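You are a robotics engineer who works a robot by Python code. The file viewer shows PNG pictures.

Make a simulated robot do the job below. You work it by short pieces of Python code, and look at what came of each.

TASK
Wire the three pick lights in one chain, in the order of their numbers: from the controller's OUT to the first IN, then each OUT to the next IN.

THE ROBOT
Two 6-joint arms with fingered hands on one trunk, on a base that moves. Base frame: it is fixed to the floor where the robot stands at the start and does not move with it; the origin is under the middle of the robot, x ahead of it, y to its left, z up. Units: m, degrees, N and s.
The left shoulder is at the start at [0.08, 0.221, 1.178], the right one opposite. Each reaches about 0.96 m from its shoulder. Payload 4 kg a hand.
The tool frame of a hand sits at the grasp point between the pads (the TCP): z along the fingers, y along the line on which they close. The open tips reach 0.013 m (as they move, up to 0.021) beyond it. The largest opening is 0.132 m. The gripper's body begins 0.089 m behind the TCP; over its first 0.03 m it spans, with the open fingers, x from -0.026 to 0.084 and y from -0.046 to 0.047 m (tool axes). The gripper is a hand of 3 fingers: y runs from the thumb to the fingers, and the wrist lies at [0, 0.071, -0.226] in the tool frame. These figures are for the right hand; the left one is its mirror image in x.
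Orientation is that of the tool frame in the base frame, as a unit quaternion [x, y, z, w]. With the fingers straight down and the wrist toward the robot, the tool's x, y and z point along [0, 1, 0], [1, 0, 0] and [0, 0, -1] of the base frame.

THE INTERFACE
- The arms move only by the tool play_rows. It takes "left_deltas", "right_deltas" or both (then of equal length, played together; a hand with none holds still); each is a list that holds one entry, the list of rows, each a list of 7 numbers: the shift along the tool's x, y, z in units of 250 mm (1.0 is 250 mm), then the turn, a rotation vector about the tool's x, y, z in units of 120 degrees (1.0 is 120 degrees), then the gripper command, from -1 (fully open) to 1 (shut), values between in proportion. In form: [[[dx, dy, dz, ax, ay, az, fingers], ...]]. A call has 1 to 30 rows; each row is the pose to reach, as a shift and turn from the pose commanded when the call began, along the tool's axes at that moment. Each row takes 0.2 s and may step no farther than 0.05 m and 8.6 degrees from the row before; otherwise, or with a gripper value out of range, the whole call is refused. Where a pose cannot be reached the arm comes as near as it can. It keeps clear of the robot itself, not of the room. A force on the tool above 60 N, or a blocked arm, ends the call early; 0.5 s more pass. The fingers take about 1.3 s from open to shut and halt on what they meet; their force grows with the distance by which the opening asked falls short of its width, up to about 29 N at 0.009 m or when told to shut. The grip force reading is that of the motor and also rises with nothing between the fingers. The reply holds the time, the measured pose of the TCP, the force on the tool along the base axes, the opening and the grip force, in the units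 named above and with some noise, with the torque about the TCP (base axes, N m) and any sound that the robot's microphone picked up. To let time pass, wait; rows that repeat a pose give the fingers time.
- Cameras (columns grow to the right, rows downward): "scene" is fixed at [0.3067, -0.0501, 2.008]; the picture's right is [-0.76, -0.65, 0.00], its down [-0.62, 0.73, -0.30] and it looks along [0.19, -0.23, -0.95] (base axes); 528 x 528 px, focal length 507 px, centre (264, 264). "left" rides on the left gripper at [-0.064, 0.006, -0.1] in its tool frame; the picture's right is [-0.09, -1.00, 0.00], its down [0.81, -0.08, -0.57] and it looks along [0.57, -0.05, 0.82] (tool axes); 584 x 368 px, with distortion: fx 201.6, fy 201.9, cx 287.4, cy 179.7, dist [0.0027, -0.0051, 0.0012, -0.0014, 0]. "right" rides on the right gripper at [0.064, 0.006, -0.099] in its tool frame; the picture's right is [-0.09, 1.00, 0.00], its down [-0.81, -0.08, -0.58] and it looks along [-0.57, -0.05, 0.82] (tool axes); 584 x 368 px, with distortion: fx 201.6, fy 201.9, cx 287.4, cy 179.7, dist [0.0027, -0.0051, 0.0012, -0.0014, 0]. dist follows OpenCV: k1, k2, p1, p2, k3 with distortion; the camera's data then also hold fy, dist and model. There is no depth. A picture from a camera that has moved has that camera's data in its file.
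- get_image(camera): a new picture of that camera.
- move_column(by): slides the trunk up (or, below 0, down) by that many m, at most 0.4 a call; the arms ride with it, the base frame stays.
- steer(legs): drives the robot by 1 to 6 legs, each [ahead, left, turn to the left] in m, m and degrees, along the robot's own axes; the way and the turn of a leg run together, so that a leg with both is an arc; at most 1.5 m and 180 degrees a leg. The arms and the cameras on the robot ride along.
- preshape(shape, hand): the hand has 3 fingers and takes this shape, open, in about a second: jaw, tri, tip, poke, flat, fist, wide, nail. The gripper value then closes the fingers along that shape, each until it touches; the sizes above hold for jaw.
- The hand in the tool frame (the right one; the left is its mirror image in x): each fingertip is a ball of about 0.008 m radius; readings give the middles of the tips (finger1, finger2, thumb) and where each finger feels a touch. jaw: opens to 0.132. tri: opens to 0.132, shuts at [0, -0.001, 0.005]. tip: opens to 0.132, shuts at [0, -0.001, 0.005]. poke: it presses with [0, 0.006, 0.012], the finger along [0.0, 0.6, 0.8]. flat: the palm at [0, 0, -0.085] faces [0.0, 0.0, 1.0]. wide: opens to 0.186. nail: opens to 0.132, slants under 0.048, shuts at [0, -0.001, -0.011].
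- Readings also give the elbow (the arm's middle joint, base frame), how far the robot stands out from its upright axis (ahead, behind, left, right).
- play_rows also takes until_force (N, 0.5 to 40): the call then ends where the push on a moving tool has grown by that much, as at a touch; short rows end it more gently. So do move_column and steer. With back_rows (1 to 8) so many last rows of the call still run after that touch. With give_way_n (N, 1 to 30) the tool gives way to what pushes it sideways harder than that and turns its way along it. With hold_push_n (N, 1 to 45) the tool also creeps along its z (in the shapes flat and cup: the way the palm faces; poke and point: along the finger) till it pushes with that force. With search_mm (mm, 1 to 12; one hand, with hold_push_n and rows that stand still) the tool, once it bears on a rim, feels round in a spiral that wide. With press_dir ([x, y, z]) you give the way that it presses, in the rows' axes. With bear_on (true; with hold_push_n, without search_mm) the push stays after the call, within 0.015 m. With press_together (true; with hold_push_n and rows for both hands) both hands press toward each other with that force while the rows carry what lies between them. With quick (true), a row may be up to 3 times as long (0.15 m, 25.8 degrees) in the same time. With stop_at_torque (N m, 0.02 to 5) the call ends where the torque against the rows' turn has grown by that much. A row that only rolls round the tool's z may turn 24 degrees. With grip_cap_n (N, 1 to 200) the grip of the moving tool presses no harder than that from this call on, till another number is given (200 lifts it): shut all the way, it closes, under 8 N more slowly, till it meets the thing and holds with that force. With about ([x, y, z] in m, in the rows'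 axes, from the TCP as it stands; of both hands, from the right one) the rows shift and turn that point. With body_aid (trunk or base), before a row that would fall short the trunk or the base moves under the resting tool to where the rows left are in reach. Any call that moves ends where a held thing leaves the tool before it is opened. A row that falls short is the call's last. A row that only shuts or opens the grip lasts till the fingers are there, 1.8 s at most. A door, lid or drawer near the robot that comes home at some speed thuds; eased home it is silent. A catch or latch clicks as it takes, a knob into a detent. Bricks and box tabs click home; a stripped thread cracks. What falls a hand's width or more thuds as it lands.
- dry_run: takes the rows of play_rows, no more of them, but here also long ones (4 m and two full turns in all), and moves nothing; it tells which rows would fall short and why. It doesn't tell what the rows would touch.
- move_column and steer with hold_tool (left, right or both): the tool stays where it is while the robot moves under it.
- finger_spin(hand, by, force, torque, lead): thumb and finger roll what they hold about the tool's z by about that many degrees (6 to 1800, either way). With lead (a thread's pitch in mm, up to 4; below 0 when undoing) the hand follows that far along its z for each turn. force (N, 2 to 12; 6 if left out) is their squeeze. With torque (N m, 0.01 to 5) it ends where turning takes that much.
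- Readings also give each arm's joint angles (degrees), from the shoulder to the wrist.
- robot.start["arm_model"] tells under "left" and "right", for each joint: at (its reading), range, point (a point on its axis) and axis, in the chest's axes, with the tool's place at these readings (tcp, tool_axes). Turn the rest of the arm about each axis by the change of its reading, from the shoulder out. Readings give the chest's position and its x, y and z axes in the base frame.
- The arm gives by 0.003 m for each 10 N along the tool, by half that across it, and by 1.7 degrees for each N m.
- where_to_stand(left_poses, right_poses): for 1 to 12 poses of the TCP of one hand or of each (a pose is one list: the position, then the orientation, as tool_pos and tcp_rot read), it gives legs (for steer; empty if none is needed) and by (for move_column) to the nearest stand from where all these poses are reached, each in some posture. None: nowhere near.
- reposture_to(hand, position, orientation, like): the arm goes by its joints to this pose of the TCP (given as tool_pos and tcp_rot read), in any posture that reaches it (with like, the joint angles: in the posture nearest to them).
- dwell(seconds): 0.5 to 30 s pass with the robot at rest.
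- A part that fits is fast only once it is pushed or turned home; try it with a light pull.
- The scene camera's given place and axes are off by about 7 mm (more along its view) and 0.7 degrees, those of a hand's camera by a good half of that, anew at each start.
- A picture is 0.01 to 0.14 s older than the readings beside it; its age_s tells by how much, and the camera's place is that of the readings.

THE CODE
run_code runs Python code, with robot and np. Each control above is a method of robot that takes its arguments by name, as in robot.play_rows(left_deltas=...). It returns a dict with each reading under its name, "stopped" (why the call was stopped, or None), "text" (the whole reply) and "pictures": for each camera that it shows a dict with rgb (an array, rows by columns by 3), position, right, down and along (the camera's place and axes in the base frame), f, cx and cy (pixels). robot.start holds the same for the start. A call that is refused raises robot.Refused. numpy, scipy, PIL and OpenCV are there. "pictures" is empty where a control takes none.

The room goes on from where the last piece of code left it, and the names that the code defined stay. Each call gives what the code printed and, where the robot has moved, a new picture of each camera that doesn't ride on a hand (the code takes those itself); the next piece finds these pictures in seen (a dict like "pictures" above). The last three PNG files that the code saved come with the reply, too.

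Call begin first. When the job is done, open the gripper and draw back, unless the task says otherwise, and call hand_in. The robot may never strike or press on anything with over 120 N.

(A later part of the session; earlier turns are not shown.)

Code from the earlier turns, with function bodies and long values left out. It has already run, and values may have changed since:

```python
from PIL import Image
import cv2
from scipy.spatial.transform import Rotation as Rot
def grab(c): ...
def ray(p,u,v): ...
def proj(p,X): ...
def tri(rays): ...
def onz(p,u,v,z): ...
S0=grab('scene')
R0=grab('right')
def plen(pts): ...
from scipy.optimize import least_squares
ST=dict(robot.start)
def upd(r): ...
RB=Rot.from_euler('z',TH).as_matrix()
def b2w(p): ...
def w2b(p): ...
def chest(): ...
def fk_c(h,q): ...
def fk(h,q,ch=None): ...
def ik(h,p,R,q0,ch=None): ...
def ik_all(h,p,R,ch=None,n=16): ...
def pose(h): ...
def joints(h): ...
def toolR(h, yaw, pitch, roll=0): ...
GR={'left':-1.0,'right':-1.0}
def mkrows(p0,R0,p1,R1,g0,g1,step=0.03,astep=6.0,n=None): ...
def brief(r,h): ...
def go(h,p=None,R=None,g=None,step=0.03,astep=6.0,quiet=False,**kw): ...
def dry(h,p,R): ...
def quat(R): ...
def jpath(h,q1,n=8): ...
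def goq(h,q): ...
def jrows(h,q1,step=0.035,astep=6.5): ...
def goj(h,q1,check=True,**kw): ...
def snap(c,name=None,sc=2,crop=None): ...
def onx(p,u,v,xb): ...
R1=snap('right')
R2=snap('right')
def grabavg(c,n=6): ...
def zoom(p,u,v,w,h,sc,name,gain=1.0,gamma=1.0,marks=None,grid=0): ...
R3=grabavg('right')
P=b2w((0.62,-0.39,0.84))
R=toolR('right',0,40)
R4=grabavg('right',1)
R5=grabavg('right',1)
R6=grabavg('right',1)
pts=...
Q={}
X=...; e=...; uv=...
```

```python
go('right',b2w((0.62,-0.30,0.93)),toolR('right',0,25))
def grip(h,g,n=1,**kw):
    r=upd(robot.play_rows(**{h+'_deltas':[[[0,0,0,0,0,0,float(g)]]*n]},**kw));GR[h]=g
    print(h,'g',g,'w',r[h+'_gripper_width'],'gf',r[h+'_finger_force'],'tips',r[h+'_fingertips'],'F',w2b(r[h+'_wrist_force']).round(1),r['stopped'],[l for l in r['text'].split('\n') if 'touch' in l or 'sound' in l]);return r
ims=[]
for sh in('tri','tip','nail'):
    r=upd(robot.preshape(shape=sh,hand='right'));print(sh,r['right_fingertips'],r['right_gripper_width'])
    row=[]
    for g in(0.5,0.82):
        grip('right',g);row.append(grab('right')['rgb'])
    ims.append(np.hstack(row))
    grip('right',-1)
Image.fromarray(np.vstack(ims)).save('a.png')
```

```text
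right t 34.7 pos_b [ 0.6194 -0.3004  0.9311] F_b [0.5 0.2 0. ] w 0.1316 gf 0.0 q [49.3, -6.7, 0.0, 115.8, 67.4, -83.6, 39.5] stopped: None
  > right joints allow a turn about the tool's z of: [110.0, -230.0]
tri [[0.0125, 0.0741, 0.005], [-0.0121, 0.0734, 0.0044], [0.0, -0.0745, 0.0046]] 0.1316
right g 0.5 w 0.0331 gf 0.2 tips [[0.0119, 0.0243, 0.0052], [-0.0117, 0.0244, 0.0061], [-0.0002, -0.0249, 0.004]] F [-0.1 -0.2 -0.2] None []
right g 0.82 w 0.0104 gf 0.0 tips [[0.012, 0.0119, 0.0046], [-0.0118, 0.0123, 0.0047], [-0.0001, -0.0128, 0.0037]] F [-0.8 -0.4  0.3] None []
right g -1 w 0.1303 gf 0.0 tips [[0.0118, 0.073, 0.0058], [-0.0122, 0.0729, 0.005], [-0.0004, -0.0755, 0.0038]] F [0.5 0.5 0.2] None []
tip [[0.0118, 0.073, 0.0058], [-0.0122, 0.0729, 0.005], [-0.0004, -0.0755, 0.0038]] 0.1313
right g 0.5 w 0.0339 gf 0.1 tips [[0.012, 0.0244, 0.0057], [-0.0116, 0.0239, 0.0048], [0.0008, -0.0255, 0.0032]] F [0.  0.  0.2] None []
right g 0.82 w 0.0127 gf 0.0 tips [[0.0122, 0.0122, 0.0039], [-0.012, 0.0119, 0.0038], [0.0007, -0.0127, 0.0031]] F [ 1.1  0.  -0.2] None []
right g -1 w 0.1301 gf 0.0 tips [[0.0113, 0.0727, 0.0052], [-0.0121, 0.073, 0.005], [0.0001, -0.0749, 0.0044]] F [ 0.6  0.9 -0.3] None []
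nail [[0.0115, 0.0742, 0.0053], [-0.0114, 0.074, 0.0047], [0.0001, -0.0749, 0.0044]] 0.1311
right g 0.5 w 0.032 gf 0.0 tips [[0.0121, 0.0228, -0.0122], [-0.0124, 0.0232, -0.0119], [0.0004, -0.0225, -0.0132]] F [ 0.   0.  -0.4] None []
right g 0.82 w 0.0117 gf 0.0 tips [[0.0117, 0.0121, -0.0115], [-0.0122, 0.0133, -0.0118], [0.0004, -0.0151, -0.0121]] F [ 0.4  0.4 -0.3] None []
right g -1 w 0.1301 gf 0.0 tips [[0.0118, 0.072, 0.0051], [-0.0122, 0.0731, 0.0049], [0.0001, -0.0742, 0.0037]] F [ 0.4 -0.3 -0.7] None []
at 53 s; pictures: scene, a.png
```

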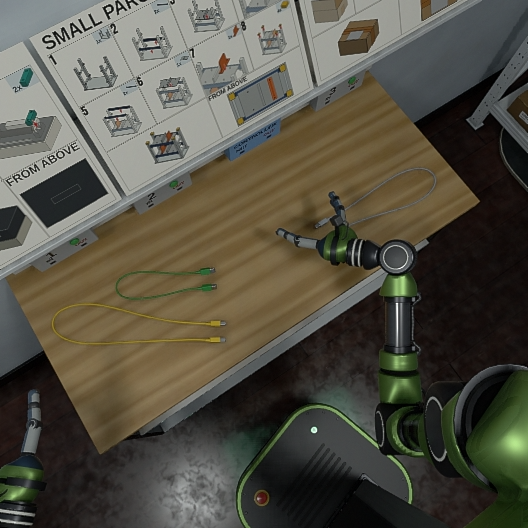

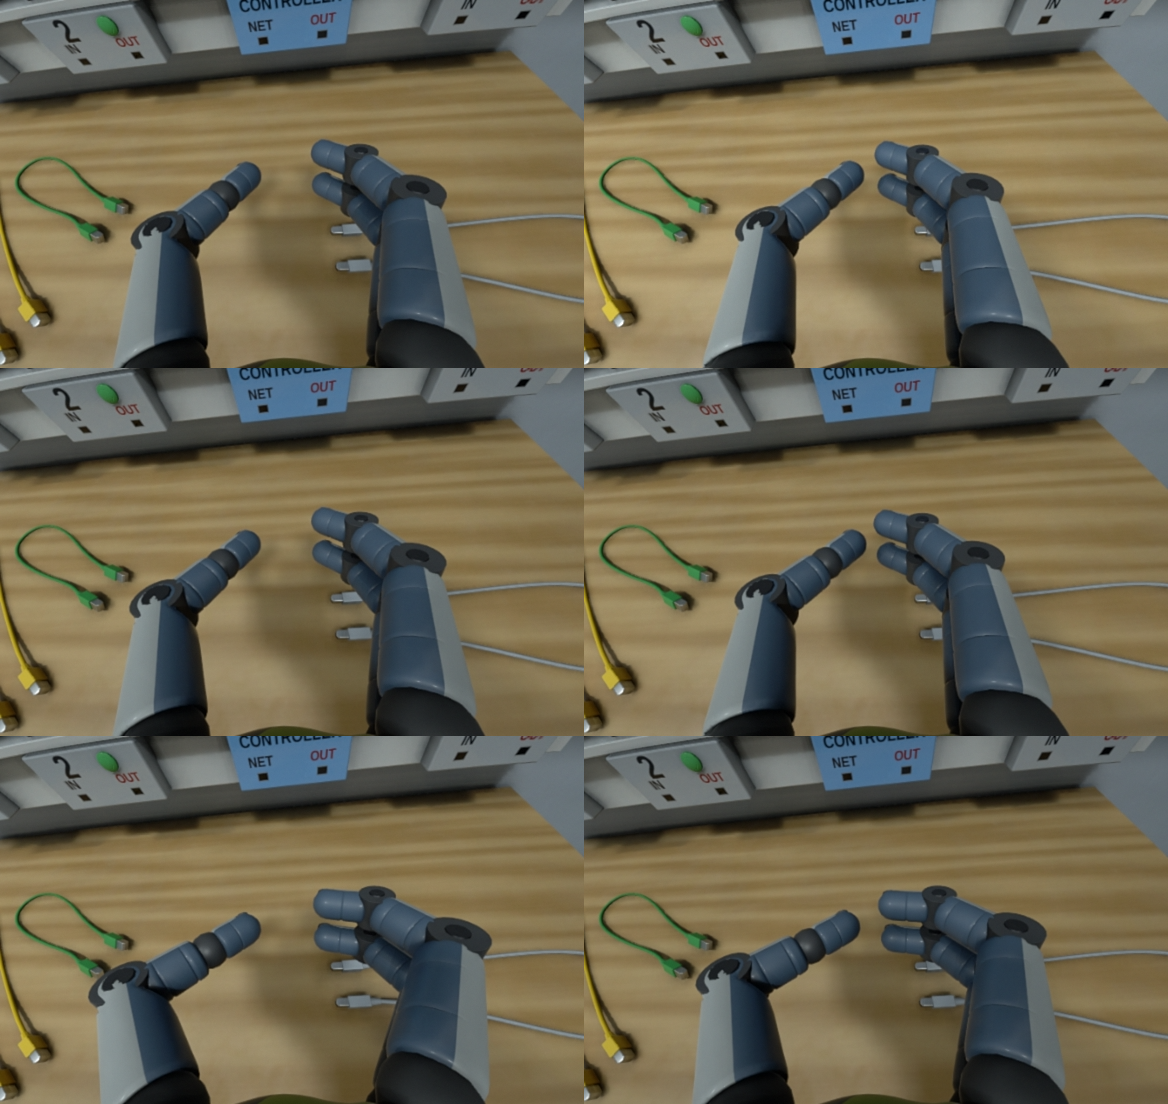

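```python
upd(robot.preshape(shape='jaw',hand='right'))
go('right',b2w((0.62,-0.05,0.86)),toolR('right',30,35))
R7=grabavg('right',1);zoom(R7,292,184,584,368,2,'a')
go('right',b2w((0.55,-0.02,0.84)),toolR('right',50,25))
R8=grabavg('right',1);zoom(R8,292,184,584,368,2,'b')
```

```text
right t 55.9 pos_b [ 0.6232 -0.0504  0.8572] F_b [ 0.4 -0.9  0.2] w 0.1309 gf 0.1 q [18.1, -3.6, 0.0, 105.8, 61.5, -84.1, 40.3] stopped: None
  > right joints allow a turn about the tool's z of: [110.0, -230.0]
a origin 0 0 scale 2
right t 57.1 pos_b [ 0.5471 -0.0213  0.8397] F_b [ 0.3 -0.2 -0.2] w 0.1309 gf 0.1 q [22.0, -7.5, 0.0, 101.0, 71.8, -99.4, 17.1] stopped: None
  > right joints allow a turn about the tool's z of: [150.0, -190.0]
b origin 0 0 scale 2
at 57 s; pictures: scene, a.png, b.png
```

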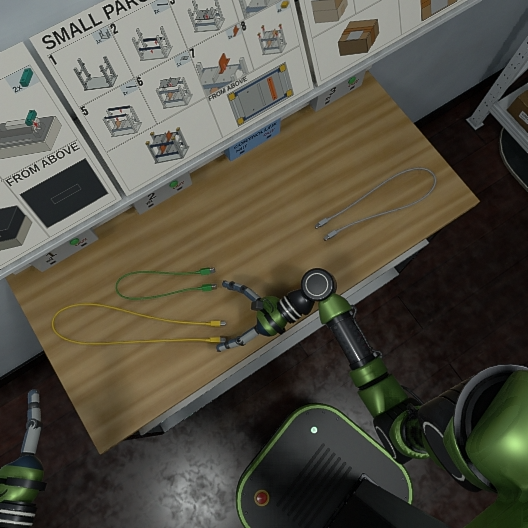

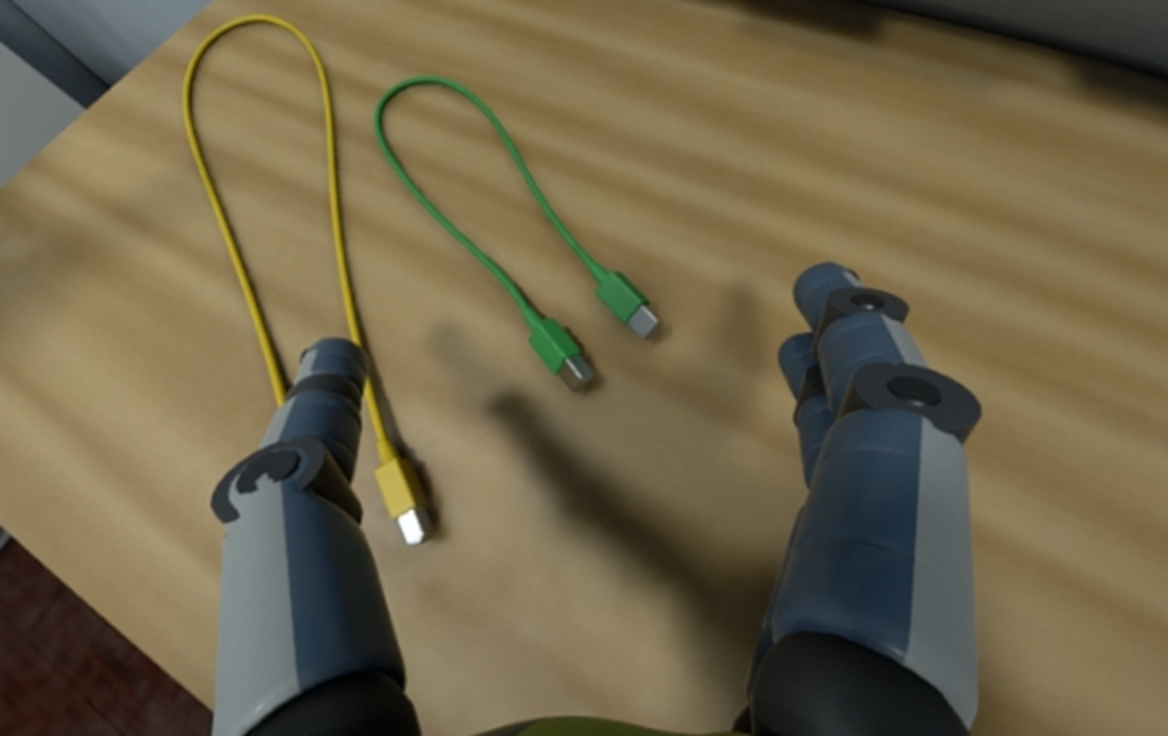

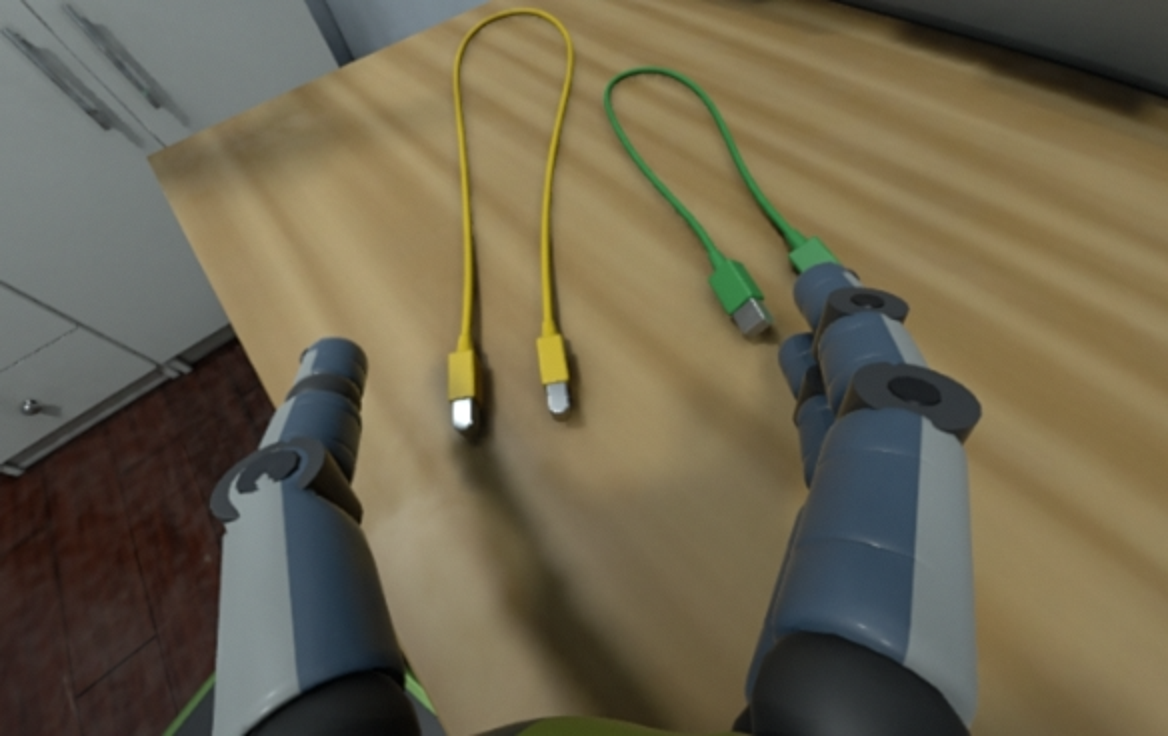

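```python
zoom(R8,255,190,90,70,12,'a',grid=10)
zoom(R7,297,165,90,70,12,'b',grid=10)
zoom(R8,375,145,60,60,14,'c',grid=10)
```

```text
a origin 210 155 scale 12
b origin 252 130 scale 12
c origin 345 115 scale 14
at 57 s; pictures: a.png, b.png, c.png
```

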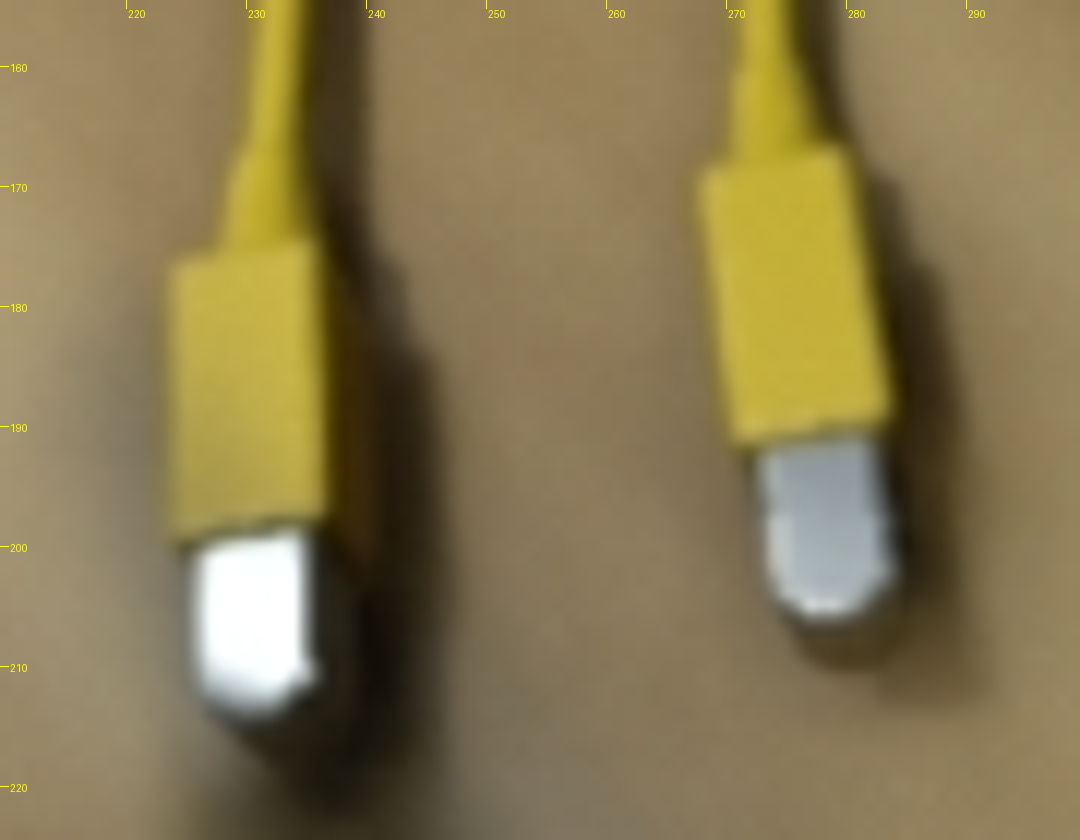

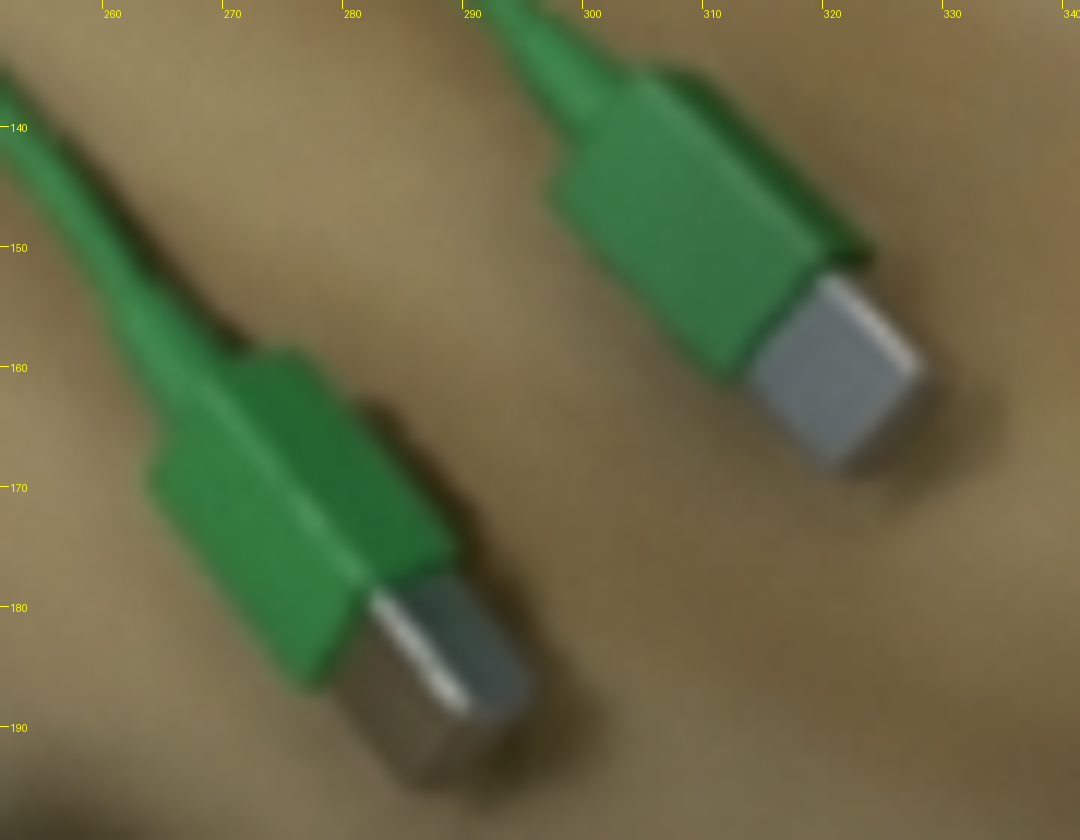

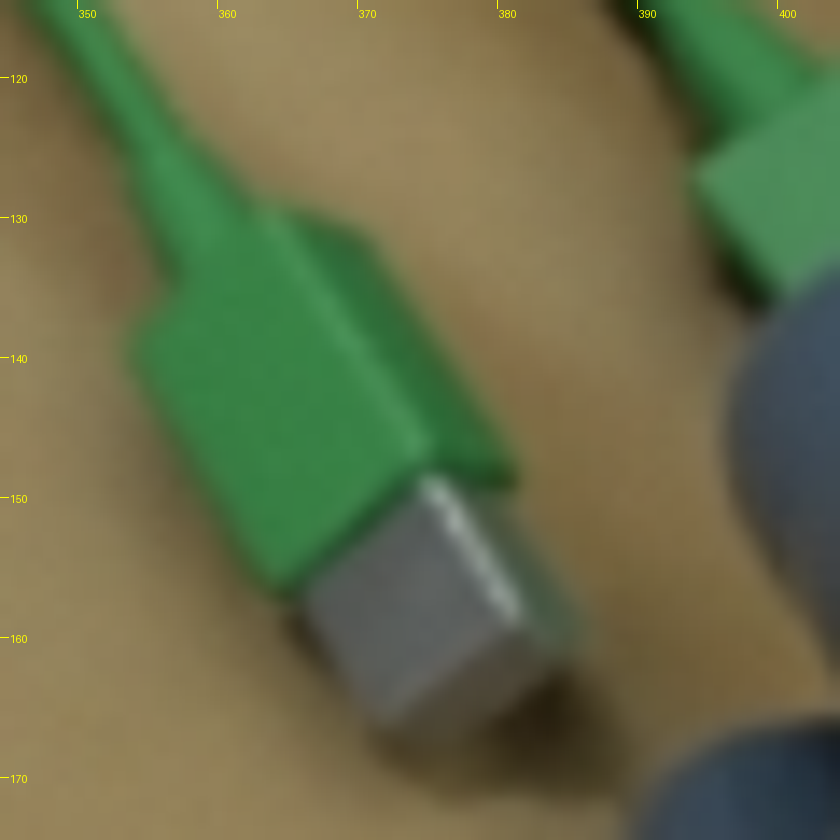

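```python
ZT=0.776
print('bench',w2b([onz(S0,u/3,v/3,ZT) for u,v in [(301,1362),(1440,603),(1103,213),(20,835)]]))
for z in (0.2,0.3): print('base front',z,[onz(S0,u/3,v/3,z) for u,v in [(950,1213),(715,1490),(830,1310)]])
for z in (0.1,0.4,0.7): print('under',z,w2b([onz(S0,u/3,v/3,z) for u,v in [(422,1305),(1285,730),(495,1300)]]))
X,e=tri([ray(S0,1285/3,730/3),ray(R0,595/2,370/2)]);print(w2b(X),e)
X,e=tri([ray(S0,1440/3,385/3),ray(R0,640/2,480/2)]);print('rack foot',w2b(X),e,w2b(onz(S0,1425/3,370/3,0)))
def insR(h,beta=77):
    b=np.radians(beta);s=1 if h=='right' else -1
    z=np.array([np.cos(b),s*np.sin(b),0]);y=np.array([0,0,1.]);return RB@np.stack([np.cross(y,z),y,z],1)
def pickR(h,heading,tilt=13,roll=0):
    a=np.radians(heading);t=np.radians(tilt)
    f=np.array([np.cos(a),np.sin(a),0]);u=np.array([0,0,1.])
    z=-u*np.cos(t)+f*np.sin(t);fx=f*np.cos(t)+u*np.sin(t)
    x=-fx if h=='right' else fx
    return RB@Rot.from_rotvec(f*np.radians(roll)).as_matrix()@np.stack([x,np.cross(z,x),z],1)
def chp(xb,yb,z,head=0): return b2w((xb,yb,z)),RB@Rot.from_euler('z',head,degrees=True).as_matrix()
def show(h,P,R,ch): 
    out=[]
    for q in ik_all(h,b2w(P),R,ch,n=8):
        pts=fk(h,q,ch)[2];out.append((q.round(0).tolist(),'elb',w2b(pts[3]).round(2).tolist()))
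    print(h,P,'chest',w2b(ch[0]).round(2));[print('    ',o) for o in out]
for cz in (1.2,1.3):
    show('right',(0.842,-0.353,0.888),insR('right'),chp(0.07,-0.3,cz))
show('left',(0.842,-0.353,0.888),insR('left'),chp(0.07,-0.3,1.25))
for cz in (1.3,1.45):
    show('right',(0.56,0.0,0.79),pickR('right',-123),chp(0.07,-0.1,cz))
    show('left',(0.56,0.0,0.79),pickR('left',-123),chp(0.07,-0.1,cz))
    show('right',(0.62,-0.37,0.79),pickR('right',90),chp(0.07,-0.1,cz))
```

```text
bench [[ 0.4605  0.3835  0.776 ]
 [ 0.4602 -0.7527  0.776 ]
 [ 0.9533 -0.7533  0.776 ]
 [ 0.9604  0.3835  0.776 ]]
base front 0.2 [array([ 0.2097, -0.2157,  0.2   ]), array([0.2233, 0.1776, 0.2   ]), array([ 0.247 , -0.0459,  0.2   ])]
base front 0.3 [array([ 0.2151, -0.2066,  0.3   ]), array([0.2279, 0.165 , 0.3   ]), array([ 0.2503, -0.0461,  0.3   ])]
under 0.1 [[ 0.5204  0.4241  0.1   ]
 [ 0.5171 -0.8917  0.1   ]
 [ 0.4772  0.349   0.1   ]]
under 0.4 [[ 0.4871  0.3631  0.4   ]
 [ 0.4843 -0.7458  0.4   ]
 [ 0.4507  0.2998  0.4   ]]
under 0.7 [[ 0.4538  0.3022  0.7   ]
 [ 0.4516 -0.5998  0.7   ]
 [ 0.4242  0.2507  0.7   ]]
[ 0.4656 -0.7071  0.4875] [0.01, 0.01]
rack foot [ 0.7    -1.1199  0.487 ] [0.0038, 0.0038] [ 0.862  -1.4857  0.    ]
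right (0.842, -0.353, 0.888) chest [ 0.07 -0.3   1.2 ]
     ([5.0, 48.0, 0.0, 45.0, -131.0, 86.0, 98.0], 'elb', [0.45, -0.55, 0.98])
     ([5.0, 48.0, 0.0, 46.0, 49.0, -86.0, -82.0], 'elb', [0.45, -0.55, 0.98])
right (0.842, -0.353, 0.888) chest [ 0.07 -0.3   1.3 ]
left (0.842, -0.353, 0.888) chest [ 0.07 -0.3   1.25]
     ([-5.0, 50.0, 0.0, 32.0, -130.0, 72.0, 96.0], 'elb', [0.46, -0.11, 1.04])
     ([-5.0, 50.0, 0.0, 32.0, 50.0, -72.0, -84.0], 'elb', [0.46, -0.11, 1.04])
right (0.56, 0.0, 0.79) chest [ 0.07 -0.1   1.3 ]
left (0.56, 0.0, 0.79) chest [ 0.07 -0.1   1.3 ]
     ([-6.0, 2.0, 0.0, 108.0, -153.0, 78.0, -20.0], 'elb', [0.2, 0.12, 0.93])
     ([-6.0, 2.0, 0.0, 108.0, 27.0, -78.0, 160.0], 'elb', [0.2, 0.12, 0.93])
right (0.62, -0.37, 0.79) chest [ 0.07 -0.1   1.3 ]
     ([14.0, 6.0, 0.0, 103.0, -160.0, 72.0, -9.0], 'elb', [0.22, -0.34, 0.93])
     ([14.0, 6.0, 0.0, 103.0, 20.0, -72.0, 171.0], 'elb', [0.22, -0.34, 0.93])
right (0.56, 0.0, 0.79) chest [ 0.07 -0.1   1.45]
left (0.56, 0.0, 0.79) chest [ 0.07 -0.1   1.45]
     ([-6.0, 1.0, 0.0, 84.0, -148.0, 56.0, -34.0], 'elb', [0.19, 0.12, 1.08])
     ([-6.0, 1.0, 0.0, 84.0, 32.0, -56.0, 146.0], 'elb', [0.19, 0.12, 1.08])
right (0.62, -0.37, 0.79) chest [ 0.07 -0.1   1.45]
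     ([14.0, 6.0, 0.0, 78.0, -155.0, 49.0, -20.0], 'elb', [0.22, -0.34, 1.08])
     ([14.0, 6.0, 0.0, 78.0, 25.0, -49.0, 160.0], 'elb', [0.22, -0.34, 1.08])
at 57 s; pictures: none, as the robot has not moved
```

```python
go('right',b2w((0.547,-0.10,0.95)),toolR('right',35,20))
r=upd(robot.move_column(by=0.10))
for h,q in(('right',[15,-12,0,100,60,-75,30]),('left',[15,-12,0,100,60,-75,30])):
    q=np.array(q,float);print(h,fk(h,q)[0]);jpath(h,q,3)
```

```text
right t 58.6 pos_b [ 0.5479 -0.0994  0.9514] F_b [-0.9  0.5 -0.4] w 0.1309 gf 0.0 q [34.0, -12.4, 0.0, 121.8, 77.1, -99.8, 31.2] stopped: None
  > right joints allow a turn about the tool's z of: [80.0, -210.0]
right [ 0.5306 -0.1943  0.8644]
  tcp [ 0.55 -0.1   1.05] wrist [ 0.42 -0.28  1.13] elbow [ 0.1  -0.18  1.05]
  tcp [ 0.56 -0.08  0.99] wrist [ 0.43 -0.25  1.09] elbow [ 0.1  -0.18  1.05]
  tcp [ 0.57 -0.06  0.93] wrist [ 0.44 -0.22  1.05] elbow [ 0.1  -0.19  1.05]
  tcp [ 0.56 -0.04  0.86] wrist [ 0.44 -0.19  1.  ] elbow [ 0.1  -0.19  1.05]
left [0.5304 0.1939 0.8645]
  tcp [0.56 0.42 1.2 ] wrist [0.34 0.49 1.26] elbow [0.12 0.31 1.07]
  tcp [0.55 0.4  1.09] wrist [0.34 0.47 1.17] elbow [0.07 0.28 1.06]
  tcp [0.52 0.37 0.97] wrist [0.32 0.43 1.08] elbow [0.03 0.24 1.05]
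  tcp [0.46 0.33 0.86] wrist [0.27 0.39 1.  ] elbow [-0.02  0.21  1.05]
at 60 s; pictures: scene
```

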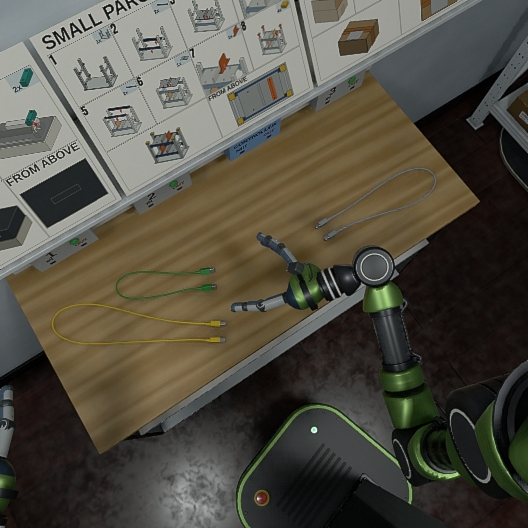

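```python
QREST=np.array([20,-15,0,118,58,-78,45.])
print(fk('right',QREST)[0])
goj('right',QREST);goj('left',QREST)
print(ST['stands out'],ST['robot x, y, heading'])
def base_b():
    x,y,h=ST['robot x, y, heading'];return w2b((x,y,0))[:2],h+16
def drive(xb,yb,hd=0,**kw):
    x,y,h=ST['robot x, y, heading'];legs=[]
    d=b2w((xb,yb,0))-np.array([x,y,0]);dl=Rot.from_euler('z',-h,degrees=True).apply(d)
    turn=hd-16-h
    if abs(turn)>0.7 and np.linalg.norm(d)>0.01:
        d2=Rot.from_euler('z',-(h+turn),degrees=True).apply(d)
        legs=[[0,0,float(turn)],[float(d2[0]),float(d2[1]),0]]
    elif abs(turn)>0.7: legs=[[0,0,float(turn)]]
    else: legs=[[float(dl[0]),float(dl[1]),0]]
    r=upd(robot.steer(legs=legs,**kw));print('base',base_b(),r['stopped'],'stands out',ST['stands out'],'chest z',ST['chest position'][2]);return r
r=drive(0.11,-0.25)
brief(r,'left');brief(r,'right')
```

```text
[ 0.5247 -0.2383  0.9639]
right t 61.7 pos_b [ 0.5698 -0.0862  0.9637] F_b [ 0.2 -0.1 -0.5] w 0.1309 gf 0.1 q [20.3, -15.4, 0.0, 118.6, 58.1, -77.8, 45.0] stopped: None
  > right joints allow a turn about the tool's z of: [90.0, -250.0]
left t 63.8 pos_b [0.4367 0.3707 0.9659] F_b [-0.1  0.4  0.1] w 0.1316 gf 0.0 q [19.9, -15.5, 0.0, 118.7, 57.9, -77.8, 45.0] stopped: None
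  > left joints allow a turn about the tool's z of: [250.0, -90.0]
[0.55, 0.29, 0.382, 0.385] [0.0005, -0.0007, -0.1]
base (array([ 0.1164, -0.2472]), -0.3000000000000007) None stands out [0.549, 0.29, 0.384, 0.382] chest z 1.4282
left t 66.8 pos_b [ 0.633  -0.0079  0.9654] F_b [0.2 0.5 0. ] w 0.1316 gf 0.0 q [19.9, -15.5, 0.0, 118.8, 57.9, -77.9, 45.2] stopped: None
right t 66.8 pos_b [ 0.6353 -0.485   0.9663] F_b [-0.2  0.4  0.1] w 0.1309 gf 0.0 q [20.3, -15.4, 0.0, 118.5, 58.2, -77.9, 44.9] stopped: None
at 67 s; pictures: scene
```

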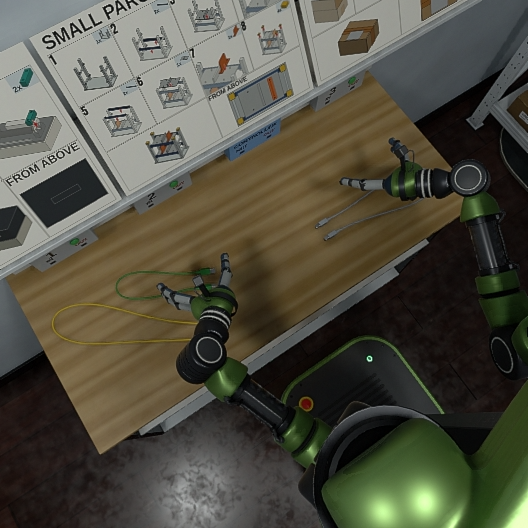

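```python
r=upd(robot.move_column(by=-0.10,hold_tool='both'))
def look(c):
    p=grab(c);p['rgb']=np.array(p['rgb']);p['cam']=c
    p['tp'],p['tR']=pose(c);return p
def safe_go(h,P,R,**kw):
    p0,R0=pose(h)
    rows=mkrows(p0,R0,P,R,GR[h],GR[h],n=24)
    t=robot.dry_run(**{h+'_deltas':[rows]})['text']
    if not t.startswith('every row'): print('DRY',w2b(P),t);return None
    return go(h,P,R,**kw)
CAL=[]
for h,s,y0 in(('right',1,-0.45),('left',-1,0.0)):
    for (x,dy,z,yaw,pit,roll) in [(0.70,0,0.98,0,10,0),(0.76,0,0.90,0,0,0),(0.76,-0.10,0.93,35,15,0),(0.76,0.08,0.93,-20,20,0),(0.74,0.05,0.92,20,5,-40),(0.76,0.0,0.90,40,0,-80),(0.77,0.05,0.90,70,0,-88),(0.72,0.0,0.93,25,5,-45)]:
        r=safe_go(h,b2w((x,y0+s*dy,z)),toolR(h,s*yaw,pit,s*roll),quiet=True)
        if r is None: continue
        upd(robot.dwell(seconds=0.5));CAL.append(look(h));print(h,w2b(pose(h)[0]),joints(h),r['stopped'])
    goj(h,[20,-10,0,125,58,-78,45])
for h in('right','left'):
    L=[p['rgb'] for p in CAL if p['cam']==h]
    while len(L)<9:L.append(L[0]*0)
    Image.fromarray(np.vstack([np.hstack(L[i:i+3]) for i in(0,3,6)])).save(h+'.png')
```

```text
right [ 0.7002 -0.4495  0.9787] [ 10.5 -13.3   0.  120.   68.4 -55.9  32.7] None
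right [ 0.7601 -0.4485  0.8996] [  8.7  -5.1   0.   92.6  92.5 -48.8  -3.6] None
right [ 0.7597 -0.5523  0.931 ] [  31.9   19.     0.    77.9   80.  -108.7   12.9] None
right [ 0.7589 -0.3681  0.9296] [-17.   -3.    0.  108.6   9.2 -31.3  94.1] None
right [ 0.7412 -0.4011  0.9189] [  9.3  -2.7   0.  104.3  55.2 -73.3  -5.9] None
right [ 0.76   -0.4491  0.9009] [ 18.8   6.3   0.   91.7  47.  -77.7 -56.1] None
right [ 0.7701 -0.3988  0.8991] [ 16.1  22.5   0.   69.5  50.2 -89.5 -84.3] None
right [ 0.7202 -0.4511  0.9306] [ 19.2  -1.8   0.  106.2  56.1 -86.1 -15.2] None
right t 92.0 pos_b [ 0.6737 -0.4984  0.9645] F_b [-0.5 -0.   0.5] w 0.1309 gf 0.1 q [20.2, -10.4, 0.0, 125.6, 58.3, -78.3, 45.2] stopped: None
  > right joints allow a turn about the tool's z of: [90.0, -240.0]
left [0.6992 0.0012 0.9817] [ 19.  -11.4   0.  119.1  71.9 -64.   30.4] None
left [ 0.7603 -0.0014  0.8994] [ 15.7  -3.7   0.   91.3  91.5 -55.8  -2.9] None
left [0.7601 0.1023 0.9297] [  36.    23.3    0.    71.1   79.5 -112.1    9.4] None
left [ 0.7602 -0.0817  0.9285] [-10.2  -4.6   0.  110.2  21.  -33.   82. ] None
left [ 0.7394 -0.0497  0.9208] [ 16.2  -1.4   0.  103.3  57.5 -79.1  -9.1] None
left [0.7594 0.0009 0.901 ] [ 24.3   8.8   0.   88.6  48.5 -81.2 -60.7] None
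left [ 0.7719 -0.0506  0.9004] [ 20.5  24.8   0.   66.4  49.8 -92.3 -87.7] None
left [ 0.7194 -0.0007  0.929 ] [ 25.4   0.6   0.  103.1  58.1 -90.9 -19. ] None
left t 115.2 pos_b [0.6733 0.0058 0.9669] F_b [-1.2 -0.8 -0.1] w 0.1316 gf 0.0 q [20.3, -10.4, 0.0, 125.8, 58.0, -78.2, 45.1] stopped: None
  > left joints allow a turn about the tool's z of: [240.0, -90.0]
at 115 s; pictures: scene, right.png, left.png
```

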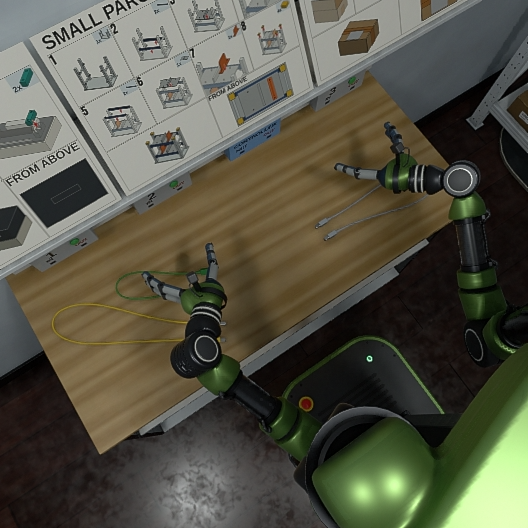

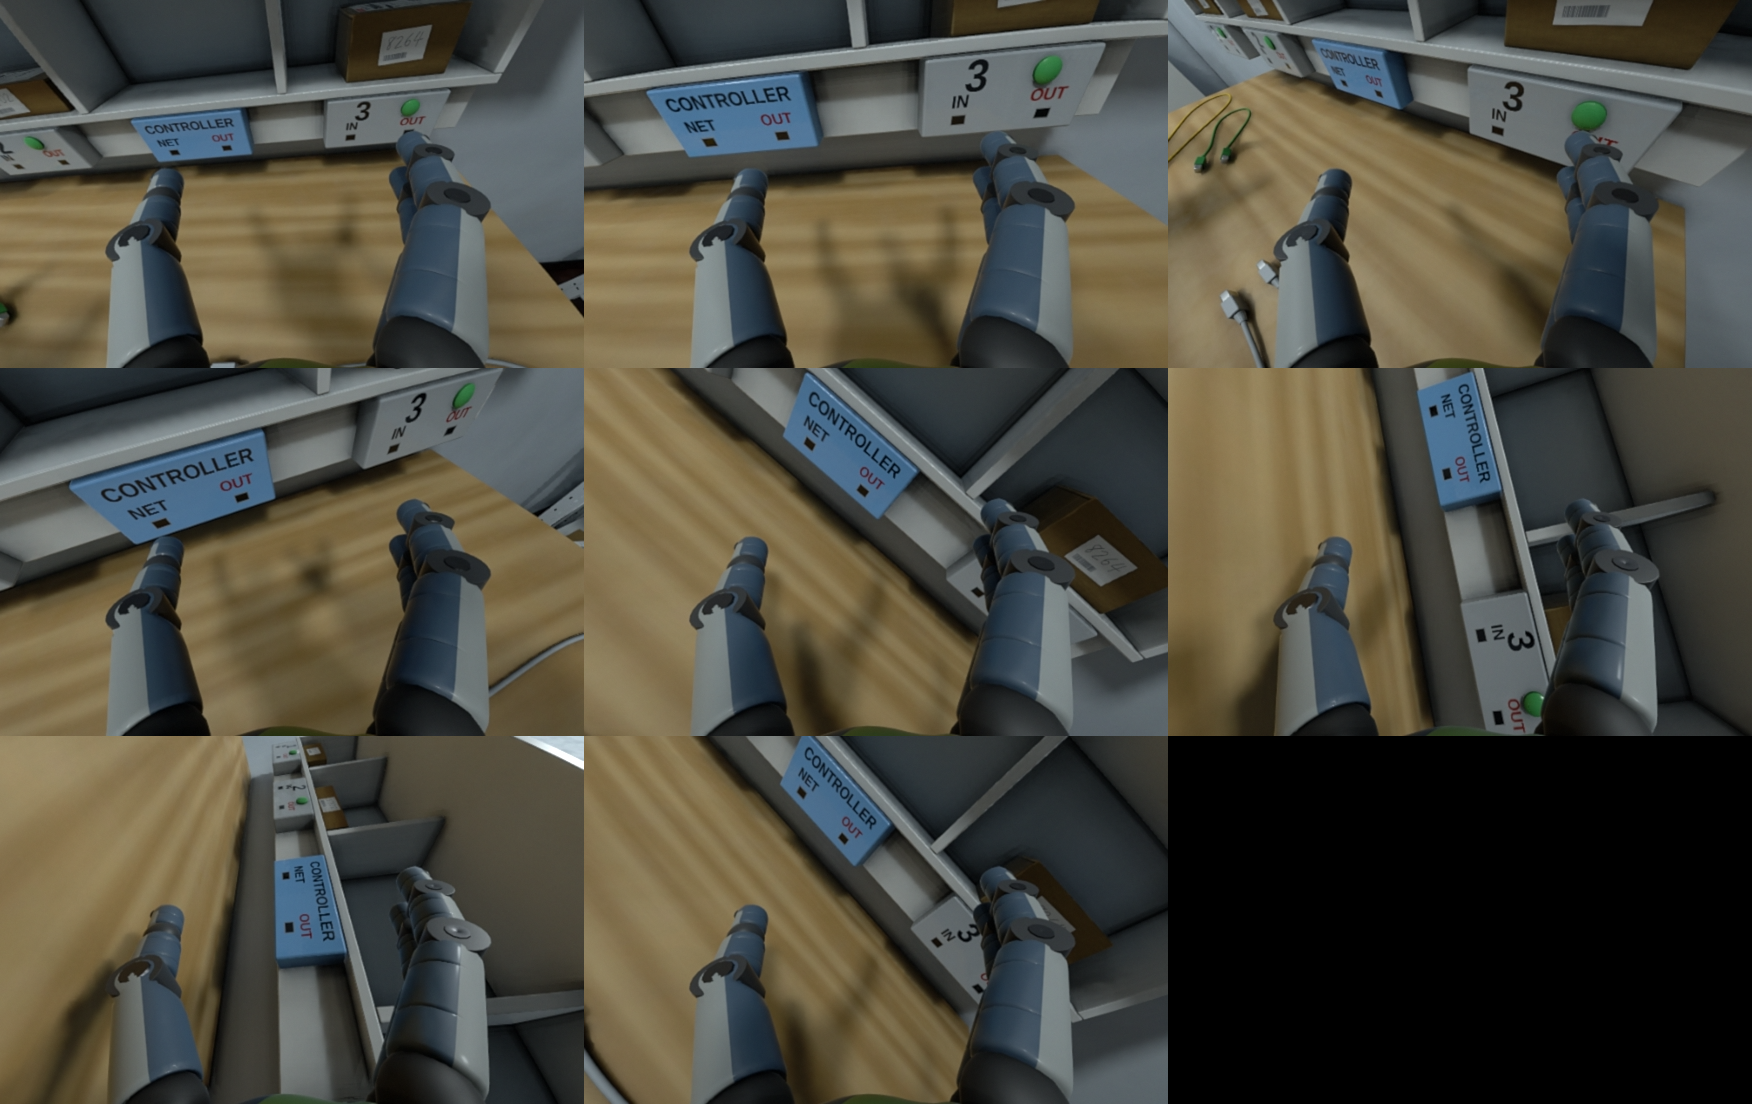

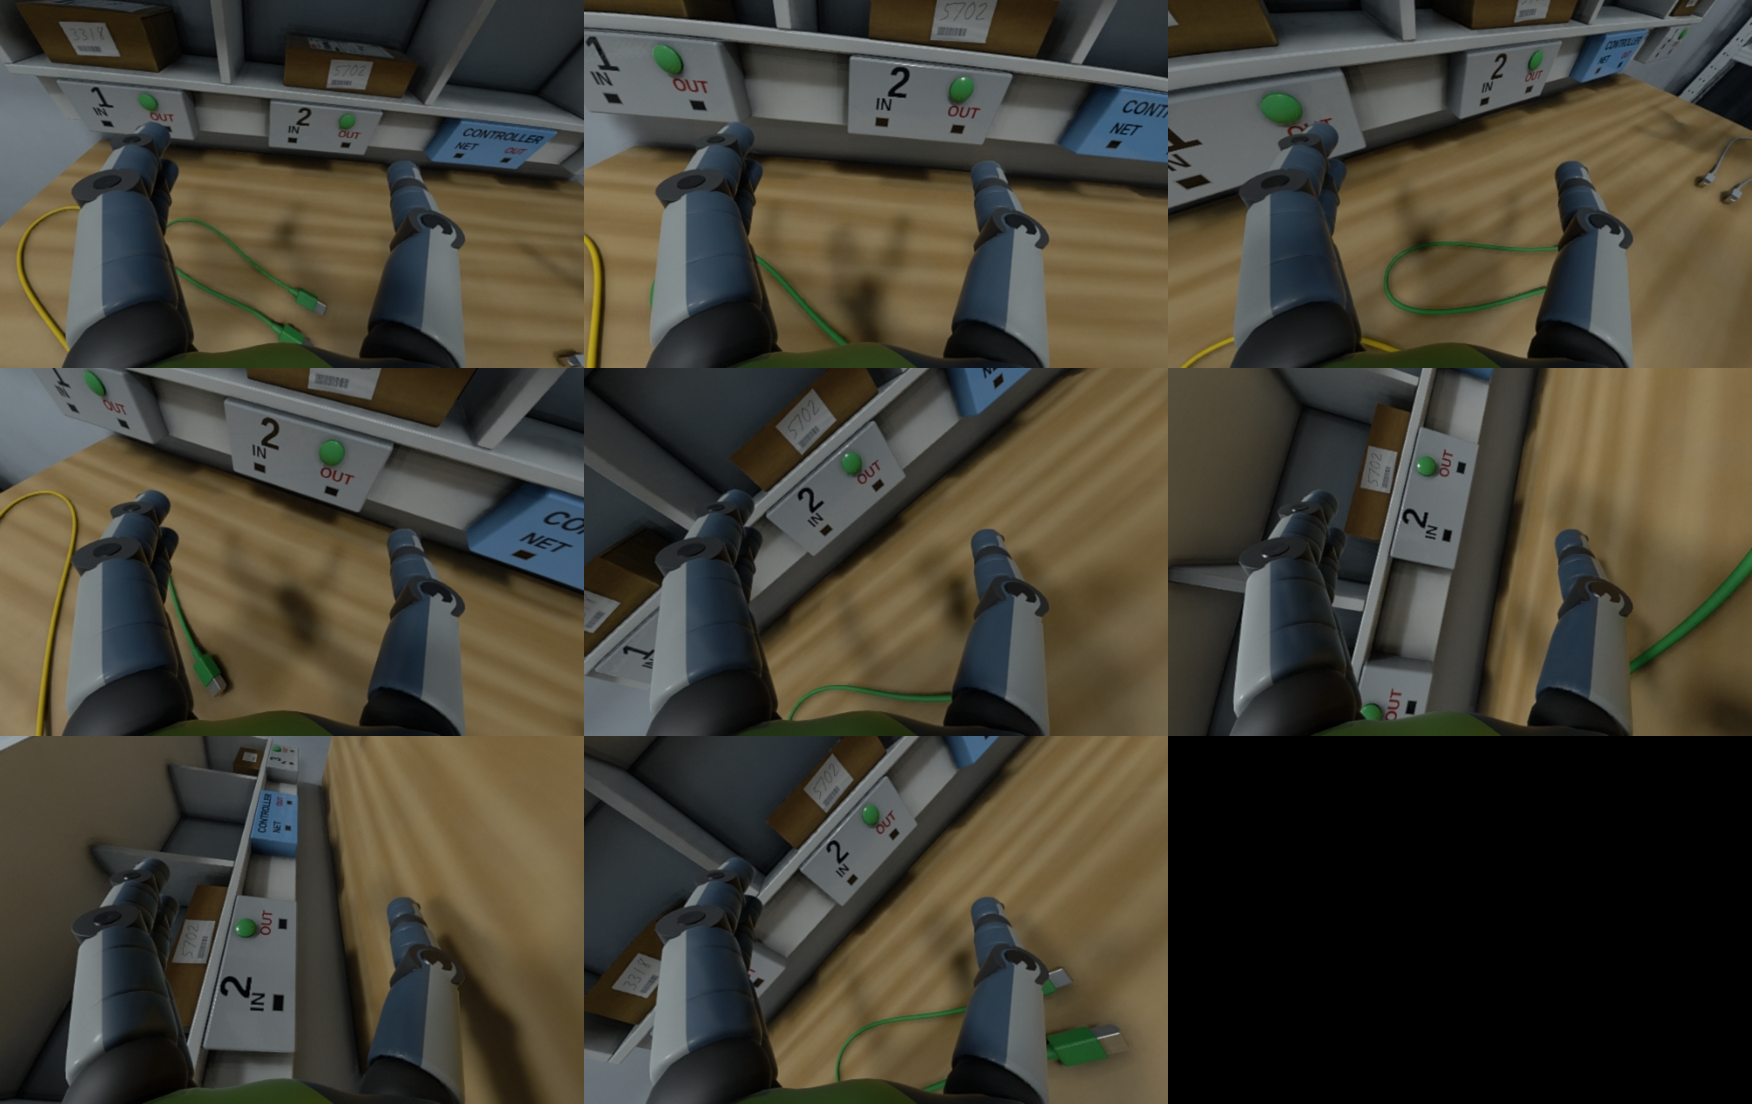

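```python
from scipy import ndimage as ndi
XF=0.864
SOCK={'1in':0.252,'1out':0.172,'2in':-0.012,'2out':-0.092,'net':-0.272,'cout':-0.352,'3in':-0.535,'3out':-0.615}
SOCK={k:np.array([XF,v,0.888]) for k,v in SOCK.items()}
def rectify(p,c,half=(0.022,0.016),res=0.00025):
    ys=np.arange(half[0],-half[0]-1e-9,-res);zs=np.arange(half[1],-half[1]-1e-9,-res)
    Y,Z=np.meshgrid(ys,zs);P=np.stack([np.full(Y.size,c[0]),c[1]+Y.ravel(),c[2]+Z.ravel()],1)
    uv=proj(p,P@RB.T).astype(np.float32).reshape(Y.shape+(2,))
    return cv2.remap(np.array(p['rgb'],np.float32),uv[...,0],uv[...,1],cv2.INTER_CUBIC),ys,zs
def findsock(p,c):
    d=(b2w(c)-p['position']);
    if d@p['along']<0.03 or np.linalg.norm(d)>0.36: return None
    uv=proj(p,b2w(c))[0]
    if not(12<uv[0]<572 and 10<uv[1]<358): return None
    im,ys,zs=rectify(p,c);g=im[...,2]
    k=np.zeros((61,77),np.float32);k[:]=1/(61*77-37*53);k[12:49,12:65]=-1/(37*53)
    sc=cv2.filter2D(g,-1,k,borderType=cv2.BORDER_REPLICATE);sc[:31]=0;sc[-31:]=0;sc[:,:39]=0;sc[:,-39:]=0
    i,j=np.unravel_index(sc.argmax(),sc.shape)
    w=g[i-30:i+31,j-38:j+39];ring=np.r_[w[:4].ravel(),w[-4:].ravel(),w[:,:4].ravel(),w[:,-4:].ravel()]
    hi=np.median(ring);lo=np.median(w[20:41,22:55])
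    if lo>0.45*hi or np.percentile(ring,3)<0.7*hi: return None
    m=np.clip((0.75*hi-w)/(0.75*hi-0.4*hi),0,1)
    a=m.sum()*0.0625
    ci,cj=ndi.center_of_mass(m)
    X=np.array([c[0],c[1]+ys[0]-(j-38+cj)*0.00025,c[2]+zs[0]-(i-30+ci)*0.00025])
    if not 85<a<150: return None
    return proj(p,b2w(X))[0],X,a
OBS=[]
for i,p in enumerate(CAL):
    for k,c in SOCK.items():
        f=findsock(p,c)
        if f is not None: OBS.append((i,k,f[0]));print(i,k,((f[1]-c)*1000).round(1),round(f[2]),end=' | ')
    print()
def corr(p,x):
    q=dict(p);C=np.stack([p['right'],p['down'],p['along']],1)
    U,_,Vt=np.linalg.svd(C);C=U@Vt
    q['position']=p['position']+C@x[:3];C=C@Rot.from_rotvec(x[3:6]).as_matrix()
    q['right'],q['down'],q['along']=C.T;return q
names=list(SOCK)
def res(x):
    out=[];cams={'right':x[:6],'left':x[6:12]};S=x[12:36].reshape(8,3);dv=x[36:].reshape(-1,6)
    Pc=[corr(corr(p,cams[p['cam']]),dv[i]) for i,p in enumerate(CAL)]
    for i,k,uv in OBS: out+=list((proj(Pc[i],b2w(S[names.index(k)]))[0]-uv)/0.2)
    for c in cams.values(): out+=list(c[:3]/0.004)+list(c[3:]/0.007)
    for d in dv: out+=list(d[:3]/0.0003)+list(d[3:]/0.001)
    return np.array(out)
x0=np.r_[np.zeros(12),np.array([SOCK[k] for k in names]).ravel(),np.zeros(6*len(CAL))]
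s=least_squares(res,x0,x_scale=0.001,loss='soft_l1',f_scale=2)
print('right',s.x[:3]*1000,np.degrees(s.x[3:6]));print('left',s.x[6:9]*1000,np.degrees(s.x[9:12]))
print(s.x[12:36].reshape(8,3));print('px rms',np.sqrt(np.mean(s.fun[:2*len(OBS)]**2))*0.2)
dv=s.x[36:].reshape(-1,6);print(np.c_[dv[:,:3]*1000,np.degrees(dv[:,3:])].round(2))
```

```text
0 net [ 0.   2.1 -1.1] 109 | 0 cout [ 0.   0.9 -1.4] 110 | 0 3in [ 0.  -0.4 -2.3] 117 | 
1 net [0.  2.3 0.1] 121 | 1 cout [ 0.   0.6 -0. ] 119 | 1 3in [ 0.  -1.6 -0.1] 119 | 1 3out [ 0.  -4.6 -0.3] 121 | 
2 cout [ 0.   9.3 -3.3] 105 | 2 3in [ 0.   4.8 -4.4] 122 | 
3 net [ 0.  -0.2 -1.6] 119 | 3 cout [ 0.  -2.3 -2.3] 119 | 3 3in [ 0.  -6.6 -3.6] 121 | 3 3out [  0.  -10.9  -4.3] 117 | 
4 net [ 0.  -2.1  0.2] 115 | 4 cout [ 0.  -3.   0.1] 115 | 
5 net [ 0.  -3.7  3.5] 114 | 5 cout [ 0.  -3.9  3.4] 112 | 5 3in [ 0.  -3.3  3.5] 114 | 5 3out [ 0.  -5.4  3.5] 118 | 
6 net [ 0.  -3.5  4.6] 105 | 6 cout [ 0.  -3.2  4.6] 109 | 
7 net [ 0.  -3.6  0.8] 114 | 7 cout [ 0.  -4.   0.6] 111 | 7 3in [ 0.  -3.8  0.1] 114 | 
8 2in [0.  1.4 6.2] 109 | 8 2out [0.  1.6 5.8] 113 | 
9 1in [ 0.  -4.2  8.7] 113 | 9 1out [ 0.  -3.9  8.2] 111 | 9 2in [0.  0.5 7.1] 111 | 9 2out [0.  0.9 6.7] 112 | 9 net [0.  2.  5.8] 113 | 
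10 2in [0.  0.2 7.8] 108 | 10 2out [0.  1.3 7.3] 101 | 
11 1out [ 0.  -0.7  5.1] 108 | 11 2in [0.  1.9 4.3] 114 | 11 2out [0.  1.1 3.8] 114 | 11 net [ 0.  -0.8  3. ] 122 | 
12 2in [ 0.  -1.8  8.3] 109 | 12 2out [ 0.  -1.4  8. ] 110 | 12 net [ 0.  -0.4  7.3] 114 | 
13 2in [ 0. -5.  9.] 111 | 13 2out [ 0.  -4.9  9.2] 110 | 
14 2in [ 0.  -5.7  8. ] 117 | 14 2out [ 0.  -6.9  8.6] 114 | 14 net [  0.  -11.5  10.1] 94 | 
15 2in [ 0.  -2.7  9.2] 110 | 15 2out [ 0.  -2.4  9. ] 108 | 
right [ 0.118  -2.7098 -2.245 ] [0.0195 0.1535 0.1259]
left [ 0.1513  3.3342 -1.5511] [0.2185 0.6906 0.1521]
[[ 0.8788  0.262   0.8894]
 [ 0.8623  0.1643  0.8944]
 [ 0.8614 -0.0147  0.894 ]
 [ 0.8609 -0.0947  0.894 ]
 [ 0.8596 -0.2755  0.8938]
 [ 0.8588 -0.3552  0.8937]
 [ 0.857  -0.5347  0.8937]
 [ 0.8562 -0.6146  0.8936]]
px rms 0.07315811138076406
[[ 0.1   0.1   0.12 -0.02  0.02  0.01]
 [-0.14 -0.14  0.4   0.01 -0.02  0.05]
 [ 0.26 -0.02  0.08 -0.01  0.05  0.01]
 [-0.19  0.08 -0.06 -0.   -0.02 -0.03]
 [ 0.24  0.08 -0.02 -0.01  0.03  0.02]
 [ 0.14  0.09 -0.11 -0.03  0.02 -0.03]
 [-0.09 -0.06  0.02  0.   -0.02 -0.01]
 [-0.34 -0.16 -0.48  0.06 -0.07 -0.02]
 [ 0.05  0.06  0.01 -0.01  0.01  0.  ]
 [ 0.17  0.11  0.1  -0.02  0.05 -0.03]
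 [-0.1   0.25  0.16 -0.06 -0.03  0.  ]
 [ 0.13 -0.37 -0.05  0.07 -0.02  0.02]
 [-0.05 -0.11 -0.47  0.06  0.02 -0.01]
 [-0.    0.03 -0.09  0.    0.    0.  ]
 [-0.04 -0.24  0.15  0.01  0.01  0.02]
 [-0.16  0.26  0.09 -0.05 -0.03 -0.01]]
at 115 s; pictures: none, as the robot has not moved
```

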